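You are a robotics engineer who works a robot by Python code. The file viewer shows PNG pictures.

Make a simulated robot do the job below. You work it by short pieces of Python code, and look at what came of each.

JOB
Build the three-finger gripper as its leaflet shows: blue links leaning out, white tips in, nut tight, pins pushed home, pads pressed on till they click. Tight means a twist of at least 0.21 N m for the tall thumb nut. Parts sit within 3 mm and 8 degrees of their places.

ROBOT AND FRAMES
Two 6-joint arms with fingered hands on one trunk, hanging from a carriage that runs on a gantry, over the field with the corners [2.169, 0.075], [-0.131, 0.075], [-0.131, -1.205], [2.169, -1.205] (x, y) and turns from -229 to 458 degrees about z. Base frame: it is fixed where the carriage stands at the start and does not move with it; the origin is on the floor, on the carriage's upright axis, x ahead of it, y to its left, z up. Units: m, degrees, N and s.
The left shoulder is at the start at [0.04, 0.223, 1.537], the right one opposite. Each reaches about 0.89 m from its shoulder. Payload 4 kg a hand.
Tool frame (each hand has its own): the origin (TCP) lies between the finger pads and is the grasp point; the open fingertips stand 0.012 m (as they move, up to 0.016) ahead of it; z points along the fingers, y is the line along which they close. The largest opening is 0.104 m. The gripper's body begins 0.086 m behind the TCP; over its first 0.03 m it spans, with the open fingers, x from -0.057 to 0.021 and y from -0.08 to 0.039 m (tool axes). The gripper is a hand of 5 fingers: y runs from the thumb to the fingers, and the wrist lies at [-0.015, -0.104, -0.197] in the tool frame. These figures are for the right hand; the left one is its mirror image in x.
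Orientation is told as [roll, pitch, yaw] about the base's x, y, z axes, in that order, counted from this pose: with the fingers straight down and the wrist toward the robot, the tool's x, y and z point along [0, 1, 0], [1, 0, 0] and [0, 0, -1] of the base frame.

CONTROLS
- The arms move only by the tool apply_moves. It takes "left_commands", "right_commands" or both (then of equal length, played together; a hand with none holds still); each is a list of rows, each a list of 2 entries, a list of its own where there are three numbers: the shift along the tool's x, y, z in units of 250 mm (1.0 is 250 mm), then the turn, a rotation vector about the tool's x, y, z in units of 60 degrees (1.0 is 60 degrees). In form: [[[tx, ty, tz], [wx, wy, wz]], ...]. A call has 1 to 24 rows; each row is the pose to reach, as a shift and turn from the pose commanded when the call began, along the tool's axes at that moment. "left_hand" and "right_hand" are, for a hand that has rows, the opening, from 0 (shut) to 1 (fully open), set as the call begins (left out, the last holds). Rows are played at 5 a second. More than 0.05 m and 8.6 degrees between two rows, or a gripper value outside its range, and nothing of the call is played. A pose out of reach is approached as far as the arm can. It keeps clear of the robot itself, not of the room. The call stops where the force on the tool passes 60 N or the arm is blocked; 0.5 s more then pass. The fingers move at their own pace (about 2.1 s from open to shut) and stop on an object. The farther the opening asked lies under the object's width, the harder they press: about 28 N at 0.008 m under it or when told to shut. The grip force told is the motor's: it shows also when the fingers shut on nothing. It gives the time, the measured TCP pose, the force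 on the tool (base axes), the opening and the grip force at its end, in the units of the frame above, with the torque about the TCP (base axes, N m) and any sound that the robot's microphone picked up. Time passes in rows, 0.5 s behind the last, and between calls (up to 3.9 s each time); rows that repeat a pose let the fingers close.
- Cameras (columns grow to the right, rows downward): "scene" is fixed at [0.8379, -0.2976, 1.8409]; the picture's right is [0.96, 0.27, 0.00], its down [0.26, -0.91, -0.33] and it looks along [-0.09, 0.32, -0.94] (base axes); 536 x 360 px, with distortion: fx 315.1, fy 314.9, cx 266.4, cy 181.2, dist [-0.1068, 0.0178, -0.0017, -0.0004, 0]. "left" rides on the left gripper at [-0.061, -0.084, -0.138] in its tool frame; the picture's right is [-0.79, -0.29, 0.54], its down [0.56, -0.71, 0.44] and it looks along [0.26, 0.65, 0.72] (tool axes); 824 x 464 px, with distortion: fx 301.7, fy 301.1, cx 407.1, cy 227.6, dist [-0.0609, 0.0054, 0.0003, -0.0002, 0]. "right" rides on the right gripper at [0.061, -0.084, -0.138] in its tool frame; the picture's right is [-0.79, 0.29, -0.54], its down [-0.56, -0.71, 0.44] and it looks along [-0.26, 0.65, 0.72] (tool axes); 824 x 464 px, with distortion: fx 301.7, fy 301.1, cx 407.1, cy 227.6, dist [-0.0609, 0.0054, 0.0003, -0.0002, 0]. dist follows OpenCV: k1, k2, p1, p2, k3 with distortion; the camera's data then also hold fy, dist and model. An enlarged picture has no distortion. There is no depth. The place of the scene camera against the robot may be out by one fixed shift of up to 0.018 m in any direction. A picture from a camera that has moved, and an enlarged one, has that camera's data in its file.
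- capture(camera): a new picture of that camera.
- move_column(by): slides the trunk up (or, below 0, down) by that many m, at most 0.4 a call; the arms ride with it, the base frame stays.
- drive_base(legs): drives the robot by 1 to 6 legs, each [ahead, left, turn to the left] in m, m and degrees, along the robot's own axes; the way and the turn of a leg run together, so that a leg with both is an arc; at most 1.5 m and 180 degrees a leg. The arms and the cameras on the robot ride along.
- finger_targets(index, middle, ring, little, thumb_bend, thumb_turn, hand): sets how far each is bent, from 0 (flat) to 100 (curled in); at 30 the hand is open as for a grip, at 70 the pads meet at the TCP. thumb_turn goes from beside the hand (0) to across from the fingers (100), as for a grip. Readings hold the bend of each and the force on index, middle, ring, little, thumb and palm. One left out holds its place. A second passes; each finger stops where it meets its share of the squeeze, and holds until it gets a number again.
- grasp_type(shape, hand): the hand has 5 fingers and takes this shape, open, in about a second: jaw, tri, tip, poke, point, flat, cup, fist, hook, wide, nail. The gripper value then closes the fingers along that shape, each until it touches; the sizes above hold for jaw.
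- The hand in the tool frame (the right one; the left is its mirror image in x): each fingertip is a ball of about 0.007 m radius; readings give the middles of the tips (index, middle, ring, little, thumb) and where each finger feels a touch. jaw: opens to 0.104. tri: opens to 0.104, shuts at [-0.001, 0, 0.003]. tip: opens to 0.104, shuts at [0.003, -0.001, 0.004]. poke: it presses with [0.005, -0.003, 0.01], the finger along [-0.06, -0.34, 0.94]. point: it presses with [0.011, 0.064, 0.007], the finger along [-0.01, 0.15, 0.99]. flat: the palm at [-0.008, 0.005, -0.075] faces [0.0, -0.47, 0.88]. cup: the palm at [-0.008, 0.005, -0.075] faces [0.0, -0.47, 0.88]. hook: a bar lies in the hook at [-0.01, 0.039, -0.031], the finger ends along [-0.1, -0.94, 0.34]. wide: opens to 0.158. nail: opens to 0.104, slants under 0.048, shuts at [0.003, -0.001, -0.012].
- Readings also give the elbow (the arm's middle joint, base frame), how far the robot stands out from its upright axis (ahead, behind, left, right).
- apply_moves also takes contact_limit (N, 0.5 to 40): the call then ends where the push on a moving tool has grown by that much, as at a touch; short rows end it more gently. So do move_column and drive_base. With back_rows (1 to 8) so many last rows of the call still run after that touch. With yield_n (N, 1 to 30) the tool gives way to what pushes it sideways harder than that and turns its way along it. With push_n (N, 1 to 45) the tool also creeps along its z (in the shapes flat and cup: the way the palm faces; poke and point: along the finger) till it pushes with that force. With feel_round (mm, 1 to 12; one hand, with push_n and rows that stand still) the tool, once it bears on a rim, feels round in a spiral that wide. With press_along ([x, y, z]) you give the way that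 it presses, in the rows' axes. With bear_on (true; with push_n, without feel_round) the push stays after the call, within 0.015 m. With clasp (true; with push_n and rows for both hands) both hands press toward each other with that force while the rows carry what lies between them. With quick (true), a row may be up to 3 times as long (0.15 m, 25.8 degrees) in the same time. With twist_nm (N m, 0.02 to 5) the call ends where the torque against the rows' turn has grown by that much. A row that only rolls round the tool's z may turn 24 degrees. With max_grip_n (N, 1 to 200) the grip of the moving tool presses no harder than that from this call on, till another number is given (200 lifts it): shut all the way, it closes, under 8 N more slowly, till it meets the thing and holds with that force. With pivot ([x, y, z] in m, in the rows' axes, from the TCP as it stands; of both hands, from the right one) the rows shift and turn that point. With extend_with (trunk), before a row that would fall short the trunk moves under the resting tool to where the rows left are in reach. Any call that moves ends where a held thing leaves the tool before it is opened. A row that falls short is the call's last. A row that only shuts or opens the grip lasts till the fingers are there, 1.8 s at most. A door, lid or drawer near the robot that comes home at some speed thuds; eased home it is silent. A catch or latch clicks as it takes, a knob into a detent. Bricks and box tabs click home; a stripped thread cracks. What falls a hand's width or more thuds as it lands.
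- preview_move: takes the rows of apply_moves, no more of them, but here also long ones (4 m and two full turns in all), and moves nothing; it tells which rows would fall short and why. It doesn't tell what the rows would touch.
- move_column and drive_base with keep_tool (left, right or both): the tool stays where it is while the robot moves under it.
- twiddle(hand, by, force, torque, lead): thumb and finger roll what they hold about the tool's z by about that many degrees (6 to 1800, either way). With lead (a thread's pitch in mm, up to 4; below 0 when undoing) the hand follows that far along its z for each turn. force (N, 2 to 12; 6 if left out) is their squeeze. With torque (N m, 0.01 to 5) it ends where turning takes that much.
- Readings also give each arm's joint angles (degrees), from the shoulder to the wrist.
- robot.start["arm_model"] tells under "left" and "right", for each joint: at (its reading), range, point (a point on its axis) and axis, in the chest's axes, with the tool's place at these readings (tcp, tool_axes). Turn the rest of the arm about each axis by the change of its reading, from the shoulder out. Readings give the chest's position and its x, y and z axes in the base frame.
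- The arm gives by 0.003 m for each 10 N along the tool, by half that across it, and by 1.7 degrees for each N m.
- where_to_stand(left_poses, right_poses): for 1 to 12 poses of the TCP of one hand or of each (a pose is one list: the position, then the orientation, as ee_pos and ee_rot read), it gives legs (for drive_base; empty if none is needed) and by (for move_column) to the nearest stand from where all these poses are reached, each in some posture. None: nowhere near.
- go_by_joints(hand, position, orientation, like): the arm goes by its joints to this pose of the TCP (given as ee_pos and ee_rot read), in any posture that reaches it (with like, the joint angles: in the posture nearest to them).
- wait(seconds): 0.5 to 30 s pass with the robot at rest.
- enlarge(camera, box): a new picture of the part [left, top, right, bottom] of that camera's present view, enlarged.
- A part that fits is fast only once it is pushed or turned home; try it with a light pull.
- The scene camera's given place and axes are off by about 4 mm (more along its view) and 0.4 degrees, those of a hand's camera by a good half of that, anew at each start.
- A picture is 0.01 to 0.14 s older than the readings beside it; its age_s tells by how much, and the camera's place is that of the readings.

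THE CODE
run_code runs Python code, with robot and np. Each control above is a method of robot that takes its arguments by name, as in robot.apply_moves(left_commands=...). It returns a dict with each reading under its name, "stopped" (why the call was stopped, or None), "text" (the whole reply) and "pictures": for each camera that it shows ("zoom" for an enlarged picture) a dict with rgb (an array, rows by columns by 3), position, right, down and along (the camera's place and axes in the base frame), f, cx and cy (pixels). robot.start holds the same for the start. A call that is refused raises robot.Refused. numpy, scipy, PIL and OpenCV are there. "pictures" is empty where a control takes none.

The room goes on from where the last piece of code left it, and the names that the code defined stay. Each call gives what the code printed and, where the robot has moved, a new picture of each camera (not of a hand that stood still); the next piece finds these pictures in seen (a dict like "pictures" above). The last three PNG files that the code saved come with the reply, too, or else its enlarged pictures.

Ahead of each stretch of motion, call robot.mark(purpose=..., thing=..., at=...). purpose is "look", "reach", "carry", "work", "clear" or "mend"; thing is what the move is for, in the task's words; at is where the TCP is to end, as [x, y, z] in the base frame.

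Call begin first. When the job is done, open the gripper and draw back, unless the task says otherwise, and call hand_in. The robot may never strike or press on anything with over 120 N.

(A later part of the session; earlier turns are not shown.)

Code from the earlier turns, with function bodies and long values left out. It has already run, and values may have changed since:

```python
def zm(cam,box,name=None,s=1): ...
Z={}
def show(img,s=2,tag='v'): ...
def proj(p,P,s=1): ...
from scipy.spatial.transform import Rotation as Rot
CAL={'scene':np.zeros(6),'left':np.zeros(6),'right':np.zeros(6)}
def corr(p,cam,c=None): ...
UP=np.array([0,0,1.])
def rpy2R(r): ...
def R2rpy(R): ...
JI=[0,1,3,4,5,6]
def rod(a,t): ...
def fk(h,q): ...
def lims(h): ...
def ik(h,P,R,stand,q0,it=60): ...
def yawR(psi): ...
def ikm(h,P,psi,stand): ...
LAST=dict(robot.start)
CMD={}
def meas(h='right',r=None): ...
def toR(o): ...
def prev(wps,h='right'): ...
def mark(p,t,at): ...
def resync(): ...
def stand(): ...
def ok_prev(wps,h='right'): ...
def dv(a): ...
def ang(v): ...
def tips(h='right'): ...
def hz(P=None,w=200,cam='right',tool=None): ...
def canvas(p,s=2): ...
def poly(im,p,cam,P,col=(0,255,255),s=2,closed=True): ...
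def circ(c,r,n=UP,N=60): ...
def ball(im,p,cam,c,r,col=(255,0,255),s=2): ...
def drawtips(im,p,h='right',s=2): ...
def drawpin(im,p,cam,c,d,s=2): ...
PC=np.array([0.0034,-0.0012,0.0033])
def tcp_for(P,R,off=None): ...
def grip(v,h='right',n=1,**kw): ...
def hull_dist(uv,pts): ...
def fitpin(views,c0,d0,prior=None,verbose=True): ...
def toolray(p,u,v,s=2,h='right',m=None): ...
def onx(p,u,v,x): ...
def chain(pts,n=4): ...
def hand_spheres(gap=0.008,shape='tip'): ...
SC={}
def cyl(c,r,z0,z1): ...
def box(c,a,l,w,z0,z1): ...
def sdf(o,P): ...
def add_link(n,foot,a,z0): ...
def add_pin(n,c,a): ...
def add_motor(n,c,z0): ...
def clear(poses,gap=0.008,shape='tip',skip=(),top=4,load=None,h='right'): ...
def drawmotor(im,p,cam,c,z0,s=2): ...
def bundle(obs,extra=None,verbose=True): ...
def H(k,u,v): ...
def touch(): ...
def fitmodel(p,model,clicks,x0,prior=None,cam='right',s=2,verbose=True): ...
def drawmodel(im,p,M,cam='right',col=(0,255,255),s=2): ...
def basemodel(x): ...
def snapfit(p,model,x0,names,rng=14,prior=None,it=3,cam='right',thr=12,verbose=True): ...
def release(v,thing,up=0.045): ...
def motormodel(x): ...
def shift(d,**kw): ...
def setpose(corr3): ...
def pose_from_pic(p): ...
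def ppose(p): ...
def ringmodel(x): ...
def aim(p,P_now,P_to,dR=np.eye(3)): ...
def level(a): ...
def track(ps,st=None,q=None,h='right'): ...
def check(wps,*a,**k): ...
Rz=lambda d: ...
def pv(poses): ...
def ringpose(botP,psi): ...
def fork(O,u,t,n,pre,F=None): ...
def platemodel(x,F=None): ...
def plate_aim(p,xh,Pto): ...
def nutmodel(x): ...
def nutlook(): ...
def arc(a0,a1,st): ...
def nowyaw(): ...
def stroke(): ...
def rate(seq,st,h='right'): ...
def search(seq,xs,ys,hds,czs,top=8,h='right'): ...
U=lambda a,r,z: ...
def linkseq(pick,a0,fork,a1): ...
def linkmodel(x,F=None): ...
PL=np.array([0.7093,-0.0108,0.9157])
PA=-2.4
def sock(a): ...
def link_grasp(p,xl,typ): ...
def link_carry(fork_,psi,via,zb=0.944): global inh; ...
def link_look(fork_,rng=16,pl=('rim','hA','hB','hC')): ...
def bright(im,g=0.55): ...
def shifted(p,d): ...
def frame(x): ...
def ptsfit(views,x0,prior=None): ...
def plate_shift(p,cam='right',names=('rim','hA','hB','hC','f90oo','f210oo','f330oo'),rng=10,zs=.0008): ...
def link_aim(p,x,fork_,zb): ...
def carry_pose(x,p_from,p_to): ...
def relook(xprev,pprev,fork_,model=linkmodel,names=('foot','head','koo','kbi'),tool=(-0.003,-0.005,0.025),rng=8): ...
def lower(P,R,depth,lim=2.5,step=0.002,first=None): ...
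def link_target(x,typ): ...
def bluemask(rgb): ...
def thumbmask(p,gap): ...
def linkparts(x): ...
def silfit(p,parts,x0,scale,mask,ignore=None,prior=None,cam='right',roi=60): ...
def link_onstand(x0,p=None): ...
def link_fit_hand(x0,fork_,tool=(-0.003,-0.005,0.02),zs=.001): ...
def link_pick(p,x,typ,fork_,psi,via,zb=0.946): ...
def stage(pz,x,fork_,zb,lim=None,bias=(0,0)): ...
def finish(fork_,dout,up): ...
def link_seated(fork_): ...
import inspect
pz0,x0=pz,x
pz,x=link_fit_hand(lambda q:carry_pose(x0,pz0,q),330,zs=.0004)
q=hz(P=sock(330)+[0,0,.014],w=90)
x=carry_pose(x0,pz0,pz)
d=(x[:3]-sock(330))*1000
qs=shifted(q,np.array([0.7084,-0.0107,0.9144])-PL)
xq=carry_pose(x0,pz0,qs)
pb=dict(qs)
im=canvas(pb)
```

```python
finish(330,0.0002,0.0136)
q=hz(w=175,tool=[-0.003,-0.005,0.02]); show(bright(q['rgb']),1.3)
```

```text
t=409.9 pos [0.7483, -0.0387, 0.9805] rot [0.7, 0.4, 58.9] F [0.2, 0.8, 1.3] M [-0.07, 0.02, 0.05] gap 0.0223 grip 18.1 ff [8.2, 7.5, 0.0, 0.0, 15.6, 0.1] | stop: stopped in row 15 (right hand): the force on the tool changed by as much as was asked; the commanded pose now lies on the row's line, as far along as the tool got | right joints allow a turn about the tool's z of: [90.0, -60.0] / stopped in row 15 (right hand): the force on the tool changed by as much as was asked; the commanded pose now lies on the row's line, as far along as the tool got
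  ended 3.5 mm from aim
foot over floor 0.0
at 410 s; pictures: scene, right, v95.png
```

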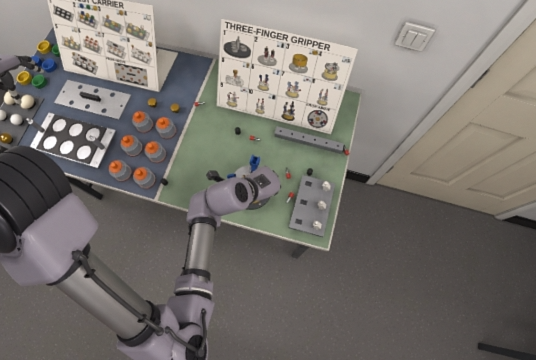

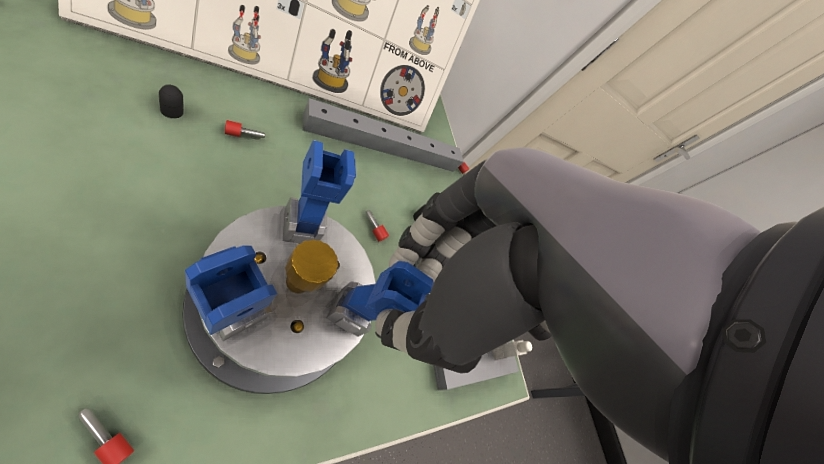

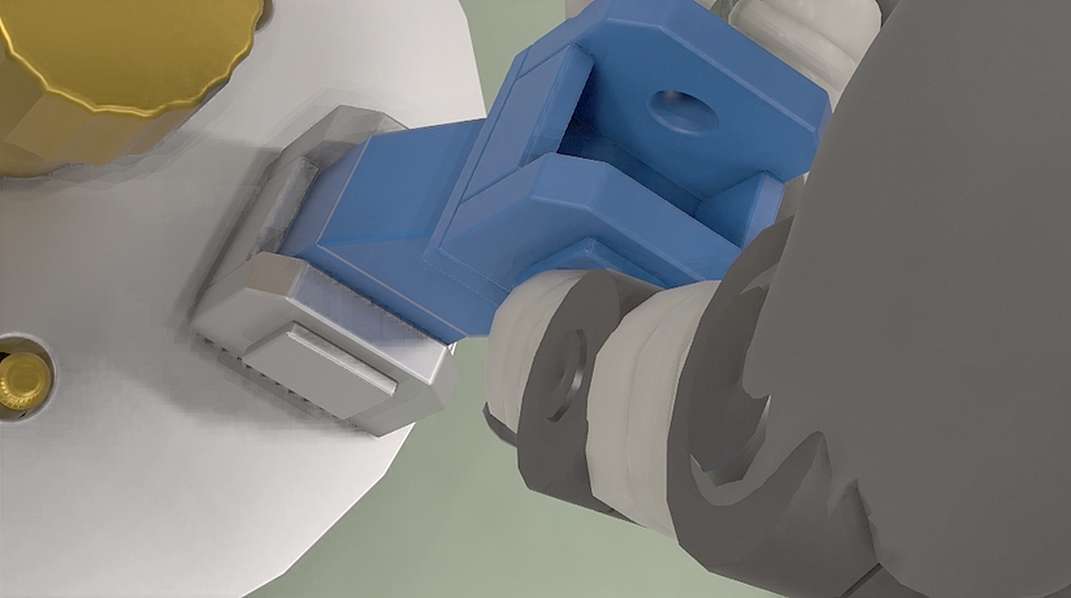

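```python
add_link('k330',sock(330),330+PA,.916)
a=zm('right',[290,10,450,130]); show(a,1.4)
b=zm('right',[170,225,300,345]); show(bright(b['rgb']),1.3); Z['k210_side']=b
c=zm('right',[260,130,400,250]); show(bright(c['rgb']),1.3); Z['k90_side']=c
```

```text
at 410 s; pictures: v96.png, v97.png, v98.png
```

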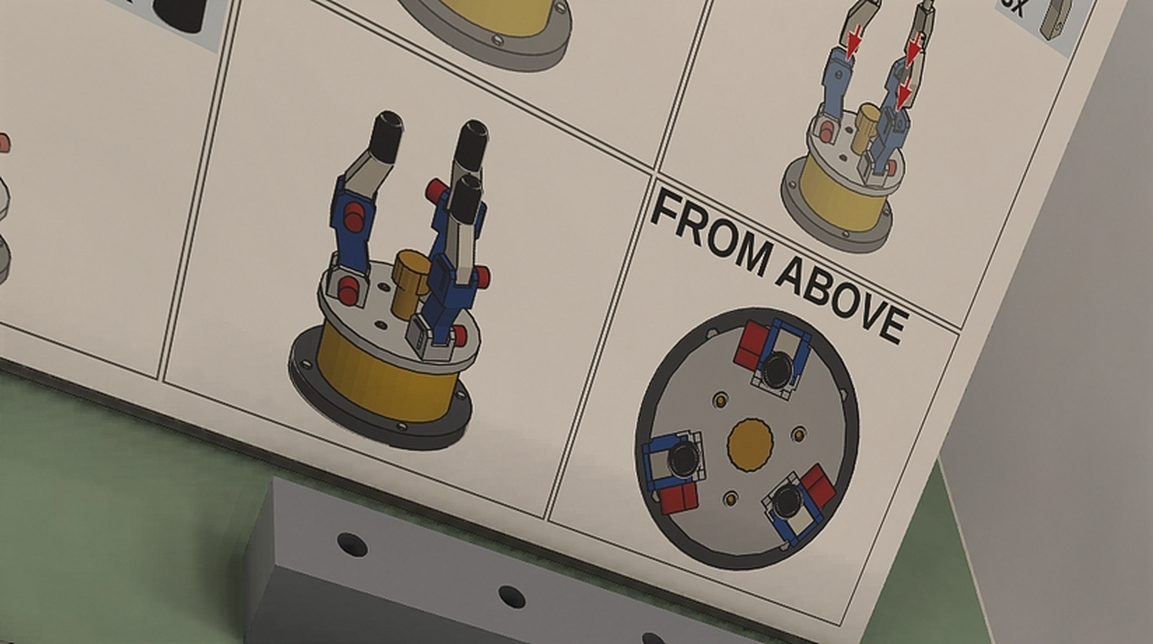

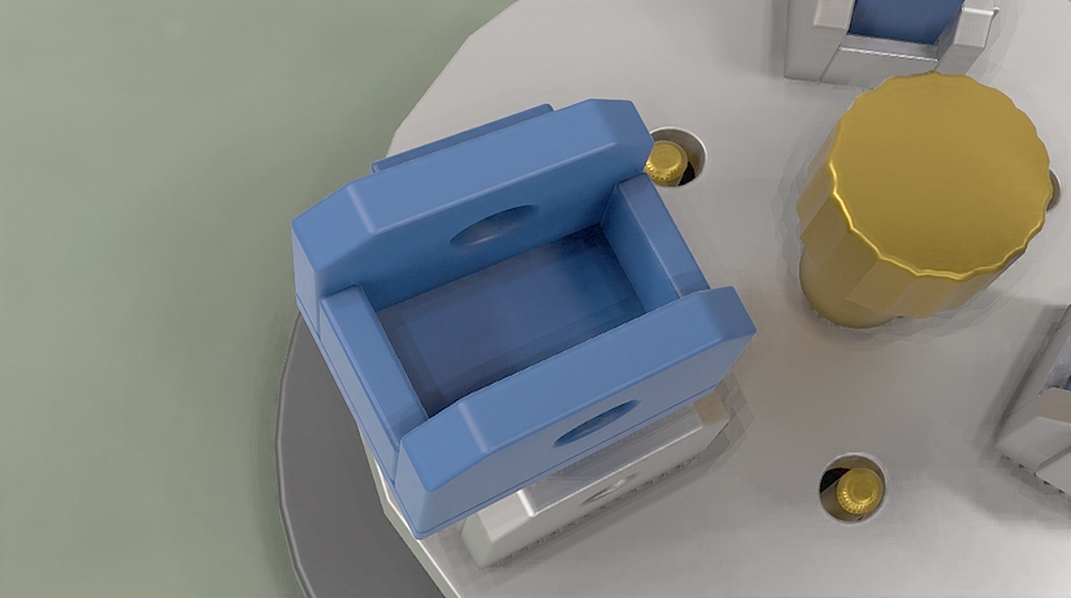

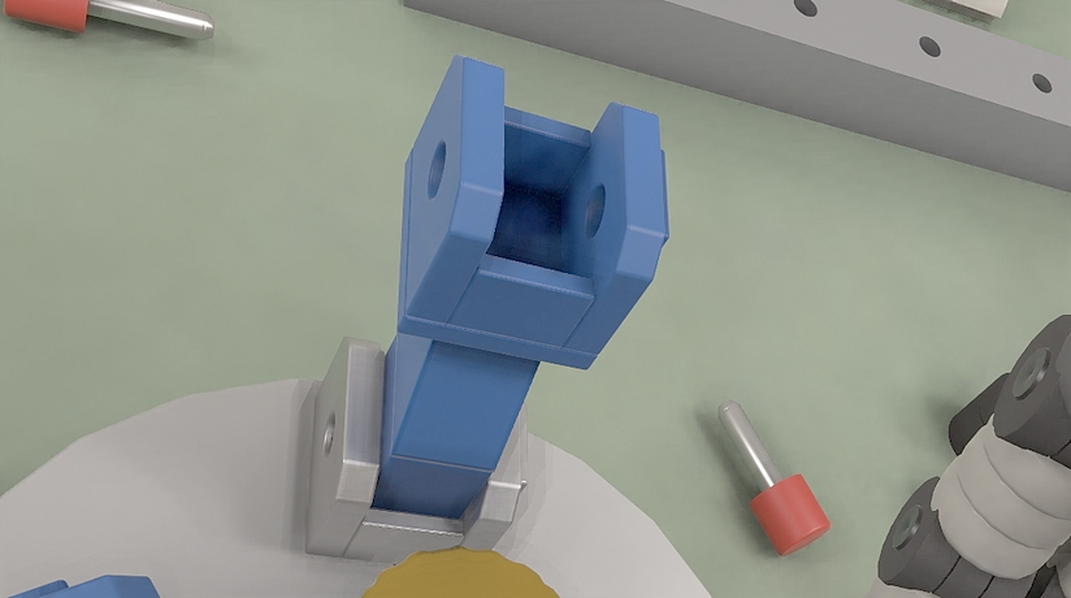

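```python
def hole(f,up=False): 
    return sock(f)+([0,0,.011] if not up else .008*dv(f+PA)+[0,0,.063])
def pdir(f): return dv(f+PA-90)
def pin_pose(f,up,out,skew=20,roll=0,tilt=0):
    """head centre 'out' m short of home"""
    d=pdir(f); c=hole(f,up)-(0.0123+.007+out)*d
    R=rod(d,np.radians(roll))@rod(np.cross(UP,d),np.radians(tilt))@yawR(f+PA-90-90-skew)
    return c-R@PC,R
print(sock(90),SC['k90'][2] if 0 else '', PC)
for f in (90,210,330):
    for out in (0.026,0.012,0.006,0.003,0.0):
        ps=[pin_pose(f,False,out)]
        print(f,out,clear(ps,0.012,'tip',top=4))
for k in ('plate','nutf','ring'): print(k,SC[k])
```

```text
[0.7111 0.0312 0.9157]  [ 0.0034 -0.0012  0.0033]
90 0.026 plate:3(index@0), ring:11(index@0), k90:12(thumb@0), k210:13(index@0)
90 0.012 k90:-1(thumb@0), plate:3(index@0), mA:9(index@0), ring:11(index@0)
90 0.006 k90:-6(thumb@0), plate:3(index@0), mA:7(index@0), nutf:9(index@0)
90 0.003 k90:-8(thumb@0), plate:1(thumb@0), nutf:6(index@0), mA:8(index@0)
90 0.0 k90:-8(thumb@0), plate:-2(thumb@0), nutf:4(index@0), mA:8(index@0)
210 0.026 plate:3(index@0), ring:12(index@0), k210:12(thumb@0), k330:13(index@0)
210 0.012 k210:-1(thumb@0), plate:3(index@0), mC:9(index@0), ring:11(index@0)
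210 0.006 k210:-6(thumb@0), plate:3(index@0), mC:8(index@0), nutf:10(index@0)
210 0.003 k210:-8(thumb@0), plate:1(thumb@0), nutf:7(index@0), mC:8(index@0)
210 0.0 k210:-8(thumb@0), plate:-2(thumb@0), nutf:5(index@0), mC:9(index@0)
330 0.026 plate:3(index@0), ring:11(index@0), k330:12(thumb@0), k90:13(index@0)
330 0.012 k330:-1(thumb@0), plate:3(index@0), mB:9(index@0), ring:11(index@0)
330 0.006 k330:-6(thumb@0), plate:3(index@0), mB:8(index@0), nutf:9(index@0)
330 0.003 k330:-8(thumb@0), plate:1(thumb@0), nutf:6(index@0), mB:8(index@0)
330 0.0 k330:-8(thumb@0), plate:-2(thumb@0), nutf:4(index@0), mB:9(index@0)
plate [('c', array([ 0.7093, -0.0108]), 0.06, 0.908, 0.916), ('b', array([0.7121, 0.0311]), 87.6, 0.0265, 0.0266, 0.916, 0.938), ('b', array([ 0.6716, -0.0294]), 207.6, 0.0265, 0.0266, 0.916, 0.938), ('b', array([ 0.7442, -0.0341]), 327.6, 0.0265, 0.0266, 0.916, 0.938)]
nutf [('c', array([ 0.7095, -0.0103]), 0.008, 0.916, 0.94), ('c', array([ 0.7095, -0.0103]), 0.014, 0.94, 0.956)]
ring [('c', array([ 0.7095, -0.0103]), 0.051, 0.86, 0.908)]
at 410 s; pictures: none, as the robot has not moved
```

```python
print(lims('right'),lims('left')); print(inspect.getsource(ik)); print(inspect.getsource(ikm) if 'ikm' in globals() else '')
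def pinR(dirdeg,tilt,roll,skew=20):
    """tilt>0: hand leans back from the pin's tip; roll>0: hand leans to the thumb side"""
    d=dv(dirdeg); return rod(d,np.radians(-roll))@rod(np.cross(UP,d),np.radians(-tilt))@yawR(dirdeg-90-skew)
def pin_pose(f,up,out,tilt=20,roll=0,back=0.002,skew=20):
    d=pdir(f); c=hole(f,up)-(0.0123+.007+out+back)*d; R=pinR(f+PA-90,tilt,roll,skew)
    return c-R@PC,R
R=pinR(0,20,10); print('hand up dir',-R[:,2],'thumb dir',-R[:,1])
for tilt in (10,20,30):
  for roll in (0,10,20):
    print(tilt,roll,'|',clear([pin_pose(210,False,0.0,tilt,roll)],0.012,'tip',top=3),'|',clear([pin_pose(210,False,0.028,tilt,roll)],0.012,'tip',top=3),'| open',clear([pin_pose(210,False,0.0,tilt,roll)],0.024,'tip',top=2))
```

```text
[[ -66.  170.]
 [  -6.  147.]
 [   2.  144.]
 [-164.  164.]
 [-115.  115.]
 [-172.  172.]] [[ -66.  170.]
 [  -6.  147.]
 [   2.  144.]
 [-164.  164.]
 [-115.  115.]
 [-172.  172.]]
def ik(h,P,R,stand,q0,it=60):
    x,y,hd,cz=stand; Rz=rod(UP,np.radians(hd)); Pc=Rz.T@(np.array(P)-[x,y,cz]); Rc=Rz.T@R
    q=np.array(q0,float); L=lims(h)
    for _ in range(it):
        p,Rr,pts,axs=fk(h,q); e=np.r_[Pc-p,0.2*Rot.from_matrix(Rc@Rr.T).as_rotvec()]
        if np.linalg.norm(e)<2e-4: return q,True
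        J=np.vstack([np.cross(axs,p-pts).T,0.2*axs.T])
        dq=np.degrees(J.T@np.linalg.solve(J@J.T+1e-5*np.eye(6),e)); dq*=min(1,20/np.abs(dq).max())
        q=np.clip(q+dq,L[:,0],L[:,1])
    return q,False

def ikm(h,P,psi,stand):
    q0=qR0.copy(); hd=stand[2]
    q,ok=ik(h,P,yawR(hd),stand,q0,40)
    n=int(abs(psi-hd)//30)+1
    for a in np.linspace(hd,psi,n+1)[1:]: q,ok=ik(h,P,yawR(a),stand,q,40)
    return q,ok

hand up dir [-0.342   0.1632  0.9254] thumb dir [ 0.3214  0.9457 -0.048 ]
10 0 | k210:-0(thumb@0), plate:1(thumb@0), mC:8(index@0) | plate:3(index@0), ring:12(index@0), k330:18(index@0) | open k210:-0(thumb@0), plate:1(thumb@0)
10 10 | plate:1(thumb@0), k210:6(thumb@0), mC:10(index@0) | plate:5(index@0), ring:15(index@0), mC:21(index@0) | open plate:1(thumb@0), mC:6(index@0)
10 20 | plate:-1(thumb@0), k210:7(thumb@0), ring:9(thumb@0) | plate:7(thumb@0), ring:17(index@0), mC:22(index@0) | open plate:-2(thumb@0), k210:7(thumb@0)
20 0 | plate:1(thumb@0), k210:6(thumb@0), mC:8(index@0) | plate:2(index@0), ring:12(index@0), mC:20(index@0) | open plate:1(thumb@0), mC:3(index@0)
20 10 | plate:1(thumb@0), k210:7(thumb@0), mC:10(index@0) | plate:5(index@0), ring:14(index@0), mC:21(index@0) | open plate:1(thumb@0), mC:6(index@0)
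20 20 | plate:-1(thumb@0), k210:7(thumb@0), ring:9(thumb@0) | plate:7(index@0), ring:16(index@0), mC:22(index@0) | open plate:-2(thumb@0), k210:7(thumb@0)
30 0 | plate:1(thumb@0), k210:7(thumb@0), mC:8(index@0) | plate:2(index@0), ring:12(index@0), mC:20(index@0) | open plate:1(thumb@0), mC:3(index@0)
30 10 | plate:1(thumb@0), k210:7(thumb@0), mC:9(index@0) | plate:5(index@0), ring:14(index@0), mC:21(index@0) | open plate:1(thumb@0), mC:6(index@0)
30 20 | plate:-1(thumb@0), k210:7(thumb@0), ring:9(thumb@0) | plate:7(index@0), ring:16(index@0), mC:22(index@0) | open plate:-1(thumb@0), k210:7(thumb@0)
at 410 s; pictures: none, as the robot has not moved
```

```python
PINS={'a':((0.8154,0.065),117),'b':((0.8408,0.0035),256),'c':((0.6152,-0.0989),127),'d':((0.6596,0.1652),1),'e':((0.4268,0.2416),25),'f':((0.9857,0.2026),123.5)}
TILT=22
def pick_pose(n,tilt=TILT,roll=0,back=0.002,dz=0.0012):
    c,a=PINS[n]; R=pinR(a,tilt,roll); return np.r_[c,0.857+dz]-back*dv(a)-R@PC,R
def margin(q,h='right'):
    L=lims(h); return np.r_[q-L[:,0],L[:,1]-q,abs(q[4])-12,q[2]-15,75-q[1]]
def rate2(seq,st,h='right',q=None,prev=None):
    if q is None:
        q=np.array([0,15,85,0,-50,20.]); p_,R_,_,_=fk(h,q); Rz_=Rz(st[2]); prev=(np.array([st[0],st[1],st[3]])+Rz_@p_,Rz_@R_); first=True
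    else: first=False
    worst=99; why=''
    for i,(P,R) in enumerate(seq):
        R=toR(R); rv=Rot.from_matrix(prev[1].T@R).as_rotvec()
        n=int(max(np.degrees(np.linalg.norm(rv))/20,np.linalg.norm(P-prev[0])/0.08))+1
        for f in np.linspace(0,1,n+1)[1:]:
            q,ok=ik(h,prev[0]*(1-f)+P*f,prev[1]@Rot.from_rotvec(rv*f).as_matrix(),st,q,14)
            if first and f<1: continue
            if not ok: return -99,f'pose {i}',q
            mg=margin(q,h)
            if mg.min()<worst: worst=mg.min(); why=f'{mg.argmin()}@{i}'
        prev=(P,R); first=False
    return worst,why,q
up_=lambda ps,d=0.12:(ps[0]+[0,0,d],ps[1])
st=stand(); q_now=np.array(LAST['right_joint angles'])[JI]
for n,f,u in (('a',210,0),('c',210,0),('f',210,0),('b',330,0),('c',330,0),('d',90,0),('e',90,0),('f',210,1),('c',330,1),('b',330,1)):
    pk=pick_pose(n); pi_=pin_pose(f,u,0,TILT)
    r=rate2([up_(pk),pk,up_(pk),up_(pi_,.08),pi_],st,q=q_now,prev=CMD['right']); print(n,f,u,round(r[0],1),r[1],np.round(r[2]),'|',clear([pk],0.026,'tip',skip=('table','p'+n),top=3))
```

```text
a 210 0 11.5 1@4 [-33.   6. 107. -29. -56. 106.] | k330:-16(wrist@0), pb:7(curled@0), rack:7(index@0)
c 210 0 -99 pose 0 [-44.  -6. 122. -32. -52.  88.] | base:29(index@0), plate:36(index@0), ring:42(index@0)
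f 210 0 -99 pose 1 [ 45.  30.   2.  14. -20.  55.] | holder:-5(thumb@0), tip1:64(palm@0), rack:68(curled@0)
b 330 0 -99 pose 1 [ 19.  34.  39.  68. -88. -88.] | rack:-10(thumb@0), pa:16(curled@0), pad2:17(curled@0)
c 330 0 -99 pose 0 [-44.  -6. 122. -32. -52.  88.] | base:29(index@0), plate:36(index@0), ring:42(index@0)
d 90 0 -99 pose 0 [  34.   -2.   45.  -19. -113.  172.] | pad1:-2(curled@0), leaflet:27(wrist@0), holder:65(thumb@0)
e 90 0 -99 pose 0 [ -7.  -6.  95. -53. -76.  93.] | nbr:-32(curled@0), leaflet:63(cam@0), wall:99(wrist@0)
f 210 1 -99 pose 1 [ 45.  30.   2.  14. -20.  55.] | holder:-5(thumb@0), tip1:64(palm@0), rack:68(curled@0)
c 330 1 -99 pose 0 [-44.  -6. 122. -32. -52.  88.] | base:29(index@0), plate:36(index@0), ring:42(index@0)
b 330 1 -99 pose 1 [ 19.  34.  39.  68. -88. -88.] | rack:-10(thumb@0), pa:16(curled@0), pad2:17(curled@0)
at 410 s; pictures: none, as the robot has not moved
```

```python
l=robot.capture(camera='left')['pictures']['left']; show(l,1.3)
print(l['position'],l['along'],proj(corr(l,'left'),PL),meas('left')[0],R2rpy(meas('left')[1]),LAST['left_joint angles'],CAL)
for k in ('rack','nbr','holder','pad1','pad2','tip1','base'): print(k,SC[k])
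for tilt in (0,5,10,15):
  for roll in (5,10,15,20,25):
    print(tilt,roll,'|',clear([pin_pose(210,False,0.0,tilt,roll)],0.012,'tip',top=3),'|',clear([pin_pose(210,False,0.028,tilt,roll)],0.012,'tip',top=2))
```

```text
[ 0.06   -0.0381  1.2294] [-0.2612  0.6452 -0.718 ] [[128768.183  -46770.3603]] [0.0001 0.0478 1.0905] [ 0.   0.  90.3] [-15.7, 14.7, 0.0, 132.8, 9.0, -79.3, 10.1] {'scene': array([ 0.0012,  0.0058,  0.0071, -0.0047,  0.0041, -0.0019]), 'left': array([-0.0008,  0.0002, -0.0002, -0.0014, -0.0002,  0.0045]), 'right': array([ 0.0005, -0.0008,  0.0011,  0.0033, -0.0047, -0.002 ])}
rack [('b', array([ 0.912 , -0.0112]), 0, 0.105, 0.178, 0.85, 0.866)]
nbr [('b', array([0.15, 0.33]), 0, 0.24, 0.15, 0.85, 1.11), ('b', array([0.25, 0.08]), 0, 0.25, 0.3, 0.85, 0.93)]
holder [('b', array([0.8495, 0.2087]), 0, 0.236, 0.028, 0.85, 0.876)]
pad1 [('c', array([0.605, 0.176]), 0.009, 0.85, 0.874)]
pad2 [('c', array([0.88 , 0.097]), 0.009, 0.85, 0.874)]
tip1 [('b', array([0.941 , 0.0537]), 0, 0.028, 0.014, 0.86, 0.903), ('c', array([0.9345, 0.0537]), 0.005, 0.86, 0.916)]
base [('c', array([ 0.7095, -0.0103]), 0.068, 0.85, 0.862), ('c', array([ 0.7095, -0.0103]), 0.009, 0.86, 0.908), ('c', array([ 0.7095, -0.0103]), 0.004, 0.9, 0.927), ('c', array([0.6835, 0.0047]), 0.016, 0.86, 0.878), ('c', array([0.7355, 0.0047]), 0.016, 0.86, 0.878), ('c', array([ 0.7095, -0.0403]), 0.016, 0.86, 0.878)]
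0 5 | k210:-4(thumb@0), plate:0(thumb@0), nutf:8(index@0) | plate:4(index@0), ring:14(index@0)
0 10 | plate:0(thumb@0), k210:0(thumb@0), mC:10(index@0) | plate:5(index@0), ring:15(index@0)
0 15 | k210:-0(index@0), plate:-0(thumb@0), ring:10(thumb@0) | plate:6(index@0), ring:16(index@0)
0 20 | plate:-1(thumb@0), k210:-1(index@0), ring:9(thumb@0) | plate:7(thumb@0), ring:17(index@0)
0 25 | plate:-2(thumb@0), k210:-1(index@0), ring:8(thumb@0) | plate:6(thumb@0), ring:18(index@0)
5 5 | k210:-2(thumb@0), plate:1(thumb@0), mC:9(index@0) | plate:4(index@0), ring:14(index@0)
5 10 | plate:1(thumb@0), k210:3(thumb@0), mC:10(index@0) | plate:5(index@0), ring:15(index@0)
5 15 | plate:-0(thumb@0), k210:5(index@0), ring:10(thumb@0) | plate:6(index@0), ring:16(index@0)
5 20 | plate:-1(thumb@0), k210:4(index@0), ring:9(thumb@0) | plate:7(thumb@0), ring:17(index@0)
5 25 | plate:-2(thumb@0), k210:4(index@0), ring:8(thumb@0) | plate:6(thumb@0), ring:18(index@0)
10 5 | plate:1(thumb@0), k210:2(thumb@0), mC:9(index@0) | plate:4(index@0), ring:13(index@0)
10 10 | plate:1(thumb@0), k210:6(thumb@0), mC:10(index@0) | plate:5(index@0), ring:15(index@0)
10 15 | plate:-0(thumb@0), k210:7(thumb@0), ring:10(thumb@0) | plate:6(index@0), ring:16(index@0)
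10 20 | plate:-1(thumb@0), k210:7(thumb@0), ring:9(thumb@0) | plate:7(thumb@0), ring:17(index@0)
10 25 | plate:-2(thumb@0), k210:7(thumb@0), ring:8(thumb@0) | plate:6(thumb@0), ring:18(index@0)
15 5 | plate:1(thumb@0), k210:5(thumb@0), mC:9(index@0) | plate:4(index@0), ring:13(index@0)
15 10 | plate:1(thumb@0), k210:7(thumb@0), mC:10(index@0) | plate:5(index@0), ring:14(index@0)
15 15 | plate:-0(thumb@0), k210:7(thumb@0), ring:10(thumb@0) | plate:6(index@0), ring:16(index@0)
15 20 | plate:-1(thumb@0), k210:7(thumb@0), ring:9(thumb@0) | plate:7(thumb@0), ring:17(index@0)
15 25 | plate:-2(thumb@0), k210:7(thumb@0), ring:8(thumb@0) | plate:6(thumb@0), ring:18(index@0)
at 410 s; pictures: v99.png
```

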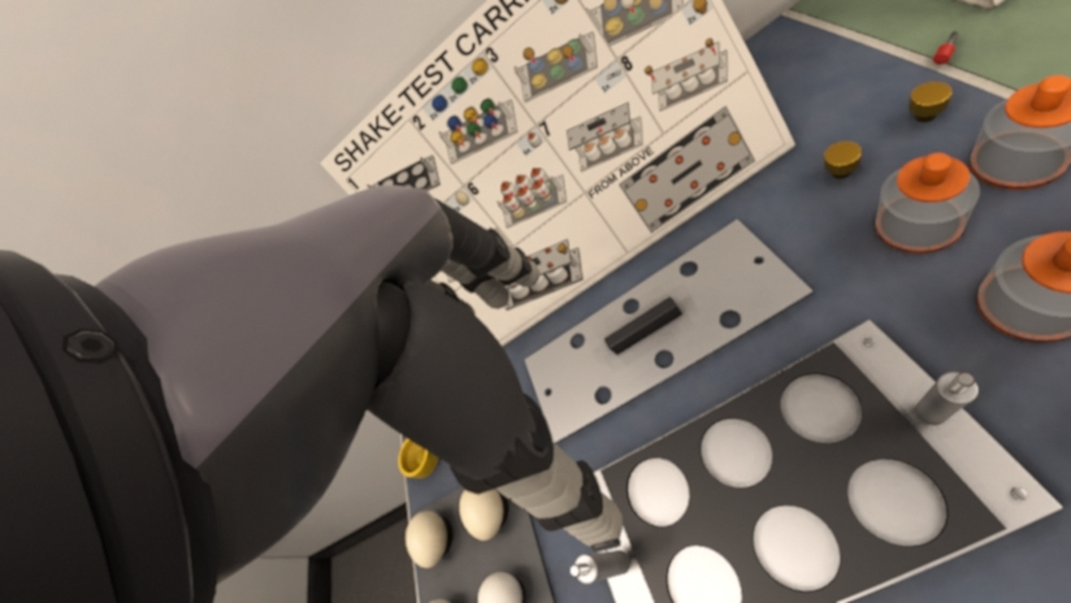

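```python
PCs={'right':PC,'left':PC*[-1,1,1]}
def pinR(dirdeg,tilt,roll,skew=20,h='right'):
    d=dv(dirdeg); return rod(d,np.radians(-roll))@rod(np.cross(UP,d),np.radians(-tilt))@yawR(dirdeg-90-skew if h=='right' else dirdeg+90+skew)
def pin_pose(f,up,out,tilt=12,roll=10,back=0.002,skew=20,h='right'):
    d=pdir(f); c=hole(f,up)-(0.0123+.007+out+back)*d; R=pinR(f+PA-90,tilt,roll,skew,h)
    return c-R@PCs[h],R
def pick_pose(n,tilt=12,roll=0,back=0.002,dz=0.0012,h='right',turn=0):
    c,a=PINS[n]; R=pinR(a+turn,tilt,roll,h=h); return np.r_[c,0.857+dz]-back*dv(a)-R@PCs[h],R
for tilt in (12,20,30):
  for roll in (0,10,20):
    print('left',tilt,roll,'|',clear([pin_pose(90,False,0.0,tilt,roll,h='left')],0.012,'tip',top=3,h='left'),'|',clear([pin_pose(90,False,0.028,tilt,roll,h='left')],0.012,'tip',top=2,h='left'))
import time; t0=time.time()
def search2(seq,xs,ys,hds,czs,h='right',top=8):
    res=[]
    for x_ in xs:
        for y_ in ys:
            if np.hypot(x_-.84,y_+.30)<.3: continue
            for hd in hds:
                for cz in czs:
                    r=rate2(seq,(x_,y_,hd,cz),h); res.append((round(r[0],1),r[1],x_,y_,hd,cz,np.round(r[2]).astype(int)))
    for r in sorted(res,key=lambda r:-r[0])[:top]: print(r)
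    return res
seq=[up_(pick_pose('d')),pick_pose('d'),pin_pose(90,0,0)]
_=search2(seq,(0.1,0.2,0.3,0.4),(-0.35,-0.2,-0.1,0.0,0.07),(30,45,60,75,90),(1.45,1.55)); print(time.time()-t0)
```

```text
left 12 0 | plate:1(thumb@0), nutf:2(thumb@0), k90:7(thumb@0) | plate:3(thumb@0), k210:7(thumb@0)
left 12 10 | plate:0(index@0), k90:4(thumb@0), nutf:6(thumb@0) | plate:6(thumb@0), ring:14(thumb@0)
left 12 20 | plate:-2(index@0), k90:0(thumb@0), ring:8(index@0) | plate:8(thumb@0), ring:17(thumb@0)
left 20 0 | plate:1(thumb@0), k210:6(thumb@0), nutf:6(thumb@0) | plate:3(thumb@0), k210:11(thumb@0)
left 20 10 | plate:0(index@0), k90:7(thumb@0), nutf:9(thumb@0) | plate:6(thumb@0), ring:14(thumb@0)
left 20 20 | plate:-2(index@0), k90:6(thumb@0), ring:8(index@0) | plate:8(thumb@0), ring:17(thumb@0)
left 30 0 | plate:1(thumb@0), k210:3(thumb@0), k90:7(thumb@0) | plate:3(thumb@0), ring:12(thumb@0)
left 30 10 | plate:-0(index@0), k90:7(thumb@0), mA:10(thumb@0) | plate:6(thumb@0), ring:14(thumb@0)
left 30 20 | plate:-2(index@0), k90:7(thumb@0), ring:8(index@0) | plate:8(index@0), ring:17(thumb@0)
(np.float64(8.3), '4@0', 0.2, 0.07, 90, 1.55, array([ -43,   33,   97,   37,  -97, -151]))
(np.float64(2.5), '5@1', 0.1, 0.07, 90, 1.55, array([ -39,   43,   82,   47,  -90, -161]))
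(np.float64(-2.6), '14@0', 0.1, 0.0, 90, 1.45, array([ -52,   70,  103,   72,  -86, -144]))
(-99, 'pose 0', 0.1, -0.35, 30, 1.45, array([  56,   -6,   22,  -30, -115,  168]))
(-99, 'pose 0', 0.1, -0.35, 30, 1.55, array([  59,   -6,    2,  -32, -104,  172]))
(-99, 'pose 0', 0.1, -0.35, 45, 1.45, array([  67,   -6,    2,  -22, -106,  172]))
(-99, 'pose 0', 0.1, -0.35, 45, 1.55, array([  51,   -6,   22,  -28, -107,  168]))
(-99, 'pose 0', 0.1, -0.35, 60, 1.45, array([  67,   -6,    2,  -15, -102,  172]))
11.929949283599854
at 410 s; pictures: none, as the robot has not moved
```

```python
L_=dict(h='left')
print('d left');_=search2([up_(pick_pose('d',20,**L_)),pick_pose('d',20,**L_),pin_pose(90,0,0,20,8,**L_)],(0.3,0.4,0.5,0.6),(-0.55,-0.45,-0.33),(30,45,60,75,90),(1.45,1.52),'left',6)
print('e left');_=search2([up_(pick_pose('e',20,**L_)),pick_pose('e',20,**L_),pin_pose(90,0,0,20,8,**L_)],(0.3,0.4,0.5,0.6),(-0.55,-0.45,-0.33),(30,45,60,75,90),(1.45,1.52),'left',6)
print(clear([pick_pose('d',20,**L_)],0.026,'tip',skip=('table','pd'),top=3,h='left'))
print(clear([pick_pose('e',20,**L_)],0.026,'tip',skip=('table','pe'),top=3,h='left'))
for t,r in ((12,0),(12,-10),(12,-15),(12,-20),(5,-10),(5,-15),(0,-10)): print('a',t,r,clear([pick_pose('a',t,r)],0.026,'tip',skip=('pa',),top=4))
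for t in (12,20): print('c',clear([pick_pose('c',t)],0.026,'tip',skip=('pc',),top=4))
```

```text
d left
(np.float64(26.2), '14@0', 0.6, -0.55, 30, 1.45, array([-19,  31, 107,   5, -71,  98]))
(np.float64(21.6), '1@2', 0.5, -0.55, 30, 1.45, array([ -2,  16,  96,  -5, -77,  87]))
(np.float64(19.9), '12@1', 0.6, -0.55, 30, 1.52, array([-16,  23,  93,   0, -60,  94]))
(np.float64(18.2), '13@1', 0.5, -0.55, 30, 1.52, array([  0,  13,  82,  -8, -64,  89]))
(np.float64(14.7), '1@2', 0.6, -0.55, 45, 1.45, array([  1,   9,  96,  -6, -74,  71]))
(np.float64(13.2), '1@2', 0.6, -0.55, 45, 1.52, array([  2,   7,  82,  -8, -61,  73]))
e left
(np.float64(14.7), '1@2', 0.6, -0.55, 45, 1.45, array([  1,   9,  96,  -6, -74,  71]))
(np.float64(11.6), '1@2', 0.4, -0.55, 30, 1.45, array([ 14,   6,  80, -14, -75,  85]))
(np.float64(10.9), '14@0', 0.5, -0.55, 30, 1.45, array([ -2,  16,  96,  -5, -77,  87]))
(np.float64(6.9), '1@2', 0.5, -0.45, 30, 1.52, array([ -9,   1,  93, -21, -66,  90]))
(np.float64(5.2), '1@2', 0.3, -0.55, 30, 1.45, array([ 30,  -1,  56, -22, -68,  90]))
(np.float64(3.4), '1@2', 0.5, -0.55, 45, 1.45, array([ 13,  -3,  82, -17, -72,  71]))
pad1:-3(curled@0), k90:39(cam@0), k210:53(wrist@0)
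nbr:-31(curled@0), leaflet:62(thumb@0), pad1:154(thumb@0)
a 12 0 k330:-1(wrist@0), table:-0(index@0), k90:8(wrist@0), rack:8(index@0)
a 12 -10 table:-4(index@0), rack:4(index@0), pb:17(curled@0), pad2:22(index@0)
a 12 -15 table:-5(index@0), rack:2(index@0), pb:17(curled@0), pad2:19(index@0)
a 12 -20 table:-7(index@0), rack:-0(index@0), pad2:16(index@0), pb:17(curled@0)
a 5 -10 table:-3(index@0), rack:6(index@0), pad2:21(index@0), k90:24(wrist@0)
a 5 -15 table:-5(index@0), rack:4(index@0), pad2:17(index@0), pb:25(curled@0)
a 0 -10 table:-3(index@0), rack:6(index@0), k90:19(wrist@0), pad2:21(index@0)
c table:-0(index@0), base:29(index@0), plate:33(index@0), ring:41(index@0)
c table:-1(index@0), base:29(index@0), plate:35(index@0), ring:42(index@0)
at 410 s; pictures: none, as the robot has not moved
```

```python
jobs={'a210L':[up_(pick_pose('a',10,-8)),pick_pose('a',10,-8),up_(pick_pose('a',10,0),.15),pin_pose(210,0,0,10,10)],
'c330L':[up_(pick_pose('c')),pick_pose('c'),up_(pick_pose('c'),.16),(np.array([.72,-.04,1.03]),yawR(70)),pin_pose(330,0,0)],
'b330L':[up_(pick_pose('b')),pick_pose('b'),pin_pose(330,0,0)],
'f210U':[up_(pick_pose('f',turn=12)),pick_pose('f',turn=12),up_(pick_pose('f'),.2),pin_pose(210,1,0)],
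'c210U':[up_(pick_pose('c')),pick_pose('c'),pin_pose(210,1,0)],
'f330U':[up_(pick_pose('f',turn=12)),pick_pose('f',turn=12),up_(pick_pose('f'),.2),(np.array([.85,.1,1.05]),yawR(70)),pin_pose(330,1,0)],
'b330U':[up_(pick_pose('b')),pick_pose('b'),pin_pose(330,1,0)]}
print(list(jobs))
for st in [(0.316,-0.33,90.2,1.503),(0.316,-0.33,90.2,1.45),(0.316,-0.33,105,1.45),(0.45,-0.33,110,1.45),(0.5,-0.33,120,1.45),(0.5,-0.45,110,1.45),(0.5,-0.55,110,1.45),(0.55,-0.55,120,1.45),(0.4,-0.45,100,1.45),(0.5,-0.4,125,1.45),(0.45,-0.4,110,1.40)]:
    print(st,[ (lambda r:(int(r[0]),r[1]))(rate2(s_,st)) for s_ in jobs.values()])
```

```text
['a210L', 'c330L', 'b330L', 'f210U', 'c210U', 'f330U', 'b330U']
(0.316, -0.33, 90.2, 1.503) [(3, '1@3'), (-99, 'pose 0'), (-99, 'pose 1'), (-99, 'pose 1'), (-99, 'pose 0'), (-99, 'pose 1'), (-99, 'pose 1')]
(0.316, -0.33, 90.2, 1.45) [(2, '1@3'), (-99, 'pose 0'), (12, '14@0'), (-99, 'pose 1'), (-99, 'pose 0'), (-99, 'pose 1'), (-4, '14@2')]
(0.316, -0.33, 105, 1.45) [(-99, 'pose 0'), (-99, 'pose 2'), (-99, 'pose 0'), (-99, 'pose 1'), (1, '1@0'), (-99, 'pose 1'), (-99, 'pose 0')]
(0.45, -0.33, 110, 1.45) [(-99, 'pose 3'), (-99, 'pose 0'), (-99, 'pose 0'), (-99, 'pose 2'), (-99, 'pose 0'), (-99, 'pose 2'), (-99, 'pose 0')]
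(0.5, -0.33, 120, 1.45) [(-99, 'pose 3'), (-99, 'pose 0'), (-99, 'pose 0'), (-99, 'pose 0'), (-99, 'pose 0'), (-99, 'pose 0'), (-99, 'pose 0')]
(0.5, -0.45, 110, 1.45) [(-99, 'pose 3'), (-99, 'pose 0'), (-7, '14@0'), (-99, 'pose 3'), (-99, 'pose 0'), (-99, 'pose 4'), (-7, '14@0')]
(0.5, -0.55, 110, 1.45) [(-99, 'pose 3'), (-99, 'pose 0'), (20, '14@0'), (-99, 'pose 1'), (-99, 'pose 0'), (-99, 'pose 1'), (18, '14@2')]
(0.55, -0.55, 120, 1.45) [(-99, 'pose 3'), (-99, 'pose 0'), (-1, '14@0'), (-99, 'pose 1'), (-99, 'pose 0'), (-99, 'pose 1'), (-1, '12@2')]
(0.4, -0.45, 100, 1.45) [(-99, 'pose 3'), (-99, 'pose 0'), (17, '14@0'), (-99, 'pose 1'), (-99, 'pose 0'), (-99, 'pose 1'), (7, '14@2')]
(0.5, -0.4, 125, 1.45) [(-99, 'pose 0'), (-99, 'pose 0'), (-99, 'pose 0'), (-99, 'pose 0'), (-99, 'pose 0'), (-99, 'pose 0'), (-99, 'pose 0')]
(0.45, -0.4, 110, 1.4) [(-99, 'pose 3'), (-99, 'pose 0'), (-99, 'pose 0'), (-99, 'pose 2'), (-99, 'pose 0'), (-99, 'pose 2'), (-99, 'pose 0')]
at 410 s; pictures: none, as the robot has not moved
```

```python
for h in ('right','left'):
    p_,R_,pts,axs=fk(h,np.zeros(6)); print(h,p_.round(4),'\n',R_.round(3),'\n',pts.round(4),'\n',axs.round(3))
print(LAST['text'])
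```

```text
right [ 0.0048 -0.2705 -0.8735] 
 [[-0.     0.799 -0.602]
 [ 1.     0.     0.   ]
 [ 0.    -0.602 -0.799]] 
 [[ 0.04   -0.1523  0.    ]
 [ 0.04   -0.223   0.    ]
 [ 0.0702 -0.223  -0.3441]
 [ 0.04   -0.223  -0.443 ]
 [ 0.04   -0.2855 -0.653 ]
 [ 0.04   -0.2855 -0.7081]] 
 [[ 0. -1.  0.]
 [-1.  0.  0.]
 [-0. -1.  0.]
 [ 0. -0. -1.]
 [ 0. -1.  0.]
 [ 0. -0. -1.]]
left [ 0.0047  0.2705 -0.8734] 
 [[ 0.     0.799 -0.602]
 [ 1.    -0.    -0.   ]
 [-0.    -0.602 -0.799]] 
 [[ 0.04    0.1524  0.    ]
 [ 0.04    0.223   0.    ]
 [ 0.0702  0.223  -0.3441]
 [ 0.0399  0.2229 -0.443 ]
 [ 0.0399  0.2855 -0.653 ]
 [ 0.0399  0.2855 -0.708 ]] 
 [[ 0. -1.  0.]
 [ 1.  0. -0.]
 [ 0. -1.  0.]
 [ 0.  0.  1.]
 [-0. -1.  0.]
 [ 0.  0.  1.]]
time: 409.9
left_ee_pos: [0.0001, 0.0478, 1.0905]
left_ee_rot: [0.0, 0.0, 90.3]
left_force: [0.2, -0.9, 0.6]
left_moment: [0.0, 0.0, 0.01]
left_finger_gap: 0.104
left_finger_force: 0.0
left_shape: jaw
left_bend: [30.0, 30.0, 30.0, 30.0, 30.0, 98.0]
left_finger forces: [0.1, 0.0, 0.0, 0.0, 0.0, 0.0]
left_fingertips: [[-0.0112, 0.058, 0.0029], [0.0094, 0.0592, 0.0037], [0.0308, 0.0587, 0.0002], [0.0545, 0.0552, -0.0182], [-0.001, -0.0595, 0.0019]]
left_joint angles: [-15.7, 14.7, 0.0, 132.8, 9.0, -79.3, 10.1]
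left_elbow: [-0.0002, -0.3523, 1.178]
right_ee_pos: [0.7483, -0.0387, 0.9805]
right_ee_rot: [0.7, 0.4, 58.9]
right_force: [0.2, 0.8, 1.3]
right_moment: [-0.07, 0.02, 0.05]
right_finger_gap: 0.0223
right_finger_force: 18.1
right_shape: tri
right_bend: [63.0, 63.0, 100.0, 100.0, 62.0, 100.0]
right_finger forces: [8.2, 7.5, 0.0, 0.0, 15.6, 0.1]
right_fingertips: [[0.0071, 0.0171, 0.0029], [-0.01, 0.018, 0.0034], [-0.0272, -0.0042, -0.0659], [-0.0431, -0.0068, -0.0695], [0.0001, -0.0185, 0.0029]]
right_touch: [[0.0073, 0.0136, 0.003], [-0.0096, 0.013, 0.0027], -, -, [-0.0001, -0.0128, 0.0031]]
right_joint angles: [-37.5, 32.7, 0.0, 115.3, -5.8, -51.2, 60.8]
right_elbow: [0.7227, -0.4458, 1.253]
right joints allow a turn about the tool's z of: [90.0, -60.0]
trunk travel left (down, up): [-0.676, 0.124]
robot x, y, heading: [0.3162, -0.3298, 90.2]
stands out: [0.455, 0.185, 0.372, 0.507]
chest position: [0.3104, -0.3306, 1.5034]
chest axes: [[-0.0044, 1.0, 0.0], [-1.0, -0.0044, 0.0], [0.0, 0.0, 1.0]]
stopped in row 15 (right hand): the force on the tool changed by as much as was asked; the commanded pose now lies on the row's line, as far along as the tool got
at 410 s; pictures: none, as the robot has not moved
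```

```python
Z0={h:fk(h,np.zeros(6)) for h in ('right','left')}
def bfk(h,Q):
    p0,R0,pts,axs=Z0[h]; N=len(Q); R=np.tile(np.eye(3),(N,1,1)); t=np.zeros((N,3)); P=[];A=[]
    for k in range(6):
        a=axs[k]; P.append(R@pts[k]+t); A.append(R@a); K=np.array([[0,-a[2],a[1]],[a[2],0,-a[0]],[-a[1],a[0],0]]); th=np.radians(Q[:,k])[:,None,None]
        Ri=np.eye(3)+np.sin(th)*K+(1-np.cos(th))*(K@K); t=t+np.einsum('nij,nj->ni',R,pts[k]-Ri@pts[k]); R=R@Ri
    return R@p0+t,R@R0,np.stack(P,1),np.stack(A,1)
def bik(h,Pc,Rc,Q,it):
    L=lims(h); Q=Q.copy()
    for _ in range(it):
        p,R,P,A=bfk(h,Q); e=np.c_[Pc-p,0.2*Rot.from_matrix(Rc@R.transpose(0,2,1)).as_rotvec()]
        J=np.concatenate([np.cross(A,p[:,None]-P),0.2*A],2).transpose(0,2,1)
        dq=np.degrees(np.einsum('nji,nj->ni',J,np.linalg.solve(J@J.transpose(0,2,1)+1e-5*np.eye(6),e[...,None])[...,0]))
        dq*=np.minimum(1,25/np.maximum(np.abs(dq).max(1),1e-9))[:,None]; Q=np.clip(Q+dq,L[:,0],L[:,1])
    p,R,P,A=bfk(h,Q); e=np.c_[Pc-p,0.2*Rot.from_matrix(Rc@R.transpose(0,2,1)).as_rotvec()]
    return Q,np.linalg.norm(e,axis=1)<1e-3
def brate(seq,ST,h='right',retQ=False):
    """worst joint margin (deg) along seq for each stand; usual posture (wrist bent, j5<0)"""
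    ST=np.atleast_2d(np.array(ST,float)); N=len(ST); Rz_=Rot.from_euler('z',ST[:,2:3],degrees=True).as_matrix(); RzT=Rz_.transpose(0,2,1); O=ST[:,[0,1,3]]; L=lims(h)
    loc=lambda P,R:(np.einsum('nij,nj->ni',RzT,P-O),RzT@toR(R))
    mg=lambda Q:np.c_[Q-L[:,0],L[:,1]-Q,-Q[:,4]-12,Q[:,2]-20,75-Q[:,1]].min(1)
    best=np.full(N,-99.); Qb=np.zeros((N,6)); Pc,Rc=loc(*seq[0])
    for j4,j6 in ((0,0),(-20,90),(30,-80)):
        Q,ok=bik(h,Pc,Rc,np.tile([0,15,85,j4,-55,j6],(N,1)).astype(float),16); m=np.where(ok,mg(Q),-99); b=m>best; best[b]=m[b]; Qb[b]=Q[b]
    worst=best.copy(); Q=Qb; prev=(seq[0][0],toR(seq[0][1])); QQ=[Q.copy()]
    for P,R in seq[1:]:
        R=toR(R); rv=Rot.from_matrix(prev[1].T@R).as_rotvec(); n=int(max(np.degrees(np.linalg.norm(rv))/18,np.linalg.norm(P-prev[0])/0.08))+1
        for f in np.linspace(0,1,n+1)[1:]:
            al=worst>-50
            if not al.any(): break
            Pc,Rc=loc(prev[0]*(1-f)+P*f,prev[1]@Rot.from_rotvec(rv*f).as_matrix())
            Qa,ok=bik(h,Pc[al],Rc[al],Q[al],6); Q[al]=Qa; worst[al]=np.minimum(worst[al],np.where(ok,mg(Qa),-99))
        prev=(P,R); QQ.append(Q.copy())
    return (worst,np.array(QQ)) if retQ else worst
GR=np.array([(x_,y_,hd,cz) for x_ in np.arange(0.1,0.86,0.075) for y_ in np.arange(-0.7,-0.14,0.075) for hd in range(15,136,10) for cz in (1.40,1.48) if np.hypot(x_-.84,y_+.3)>=.3])
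t0=time.time(); RT={}
jobs['dL']=[up_(pick_pose('d',12,**L_)),pick_pose('d',12,**L_),pin_pose(90,0,0,12,6,**L_)]
jobs['eU']=[up_(pick_pose('e',15,**L_)),pick_pose('e',15,**L_),up_(pick_pose('e',15,**L_),.15),pin_pose(90,1,0,15,6,**L_)]
for k,s_ in jobs.items():
    RT[k]=brate(s_,GR,'left' if k in('dL','eU') else 'right'); i=np.argsort(-RT[k])[:3]; print(k,(RT[k]>8).sum(),[(int(RT[k][j]),*np.round(GR[j],3).tolist()) for j in i])
print(len(GR),time.time()-t0)
```

```text
a210L 61 [(29, 0.1, -0.175, 65.0, 1.4), (27, 0.1, -0.25, 75.0, 1.4), (26, 0.175, -0.4, 85.0, 1.4)]
c330L 11 [(13, 0.25, -0.475, 95.0, 1.48), (12, 0.475, -0.7, 125.0, 1.48), (12, 0.4, -0.625, 115.0, 1.48)]
b330L 108 [(31, 0.4, -0.325, 85.0, 1.48), (31, 0.55, -0.55, 105.0, 1.4), (31, 0.55, -0.475, 105.0, 1.48)]
f210U 0 [(6, 0.25, -0.175, 75.0, 1.4), (-99, 0.85, -0.625, 105.0, 1.48), (-99, 0.85, -0.625, 105.0, 1.4)]
c210U 155 [(32, 0.1, -0.625, 95.0, 1.4), (31, 0.175, -0.55, 105.0, 1.48), (31, 0.25, -0.625, 115.0, 1.48)]
f330U 22 [(19, 0.55, -0.4, 105.0, 1.48), (18, 0.55, -0.475, 105.0, 1.4), (18, 0.475, -0.325, 95.0, 1.48)]
b330U 98 [(32, 0.775, -0.625, 125.0, 1.4), (31, 0.55, -0.55, 105.0, 1.4), (31, 0.55, -0.475, 105.0, 1.48)]
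dL 62 [(33, 0.7, -0.625, 45.0, 1.4), (31, 0.625, -0.625, 35.0, 1.4), (29, 0.475, -0.625, 25.0, 1.4)]
eU 14 [(16, 0.55, -0.55, 35.0, 1.48), (16, 0.4, -0.55, 25.0, 1.48), (15, 0.175, -0.55, 15.0, 1.4)]
1638 9.5242919921875
at 410 s; pictures: none, as the robot has not moved
```

```python
G2=np.array([(x_,y_,hd,cz) for x_ in np.arange(0.2,0.42,0.03) for y_ in np.arange(-0.48,-0.2,0.04) for hd in range(70,106,5) for cz in (1.38,1.42,1.46,1.503)])
ra=brate(jobs['a210L'],G2); rb=brate(jobs['b330L'],G2); m=np.minimum(ra,rb)
for j in np.argsort(-m)[:12]: print(int(ra[j]),int(rb[j]),np.round(G2[j],3))
print(brate(jobs['a210L'],[stand()],retQ=True), brate(jobs['b330L'],[stand()],retQ=True))
```

```text
14 12 [ 0.23 -0.24 75.    1.38]
11 14 [ 0.26 -0.32 85.    1.42]
18 10 [ 0.23 -0.24 80.    1.42]
10 15 [ 0.26 -0.36 85.    1.38]
9 19 [ 0.26 -0.24 80.    1.46]
13 9 [ 0.26 -0.24 85.    1.46]
13 9 [ 0.29 -0.4  95.    1.42]
16 9 [ 0.23 -0.28 80.    1.38]
10 9 [ 0.26 -0.24 80.    1.42]
10 8 [ 0.23 -0.28 75.    1.38]
11 8 [  0.32  -0.4  100.     1.46]
8 13 [ 0.29 -0.32 90.    1.46]
(array([3.8202]), array([[[ -7.5425,  28.8234,  96.4474,   2.5533, -81.3989,  91.5733]],

       [[ -1.0975,  19.8263,  69.1713,  -6.5839, -60.0453,  90.7652]],

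       [[-10.1804,  27.4329, 102.1881,  -6.7691, -82.2305,  94.0606]],

       [[-28.4115,  -2.1798, 100.4329, -49.5547, -61.5582, 105.4451]]])) (array([-99.]), array([[[  -2.0908,   52.374 ,   74.4641,   89.1511,  -77.6091,  -72.0758]],

       [[  31.4263,   35.3219,   13.5414,   68.694 ,  -75.6769, -108.6265]],

       [[  31.4263,   35.3219,   13.5414,   68.694 ,  -75.6769, -108.6265]]]))
at 410 s; pictures: none, as the robot has not moved
```

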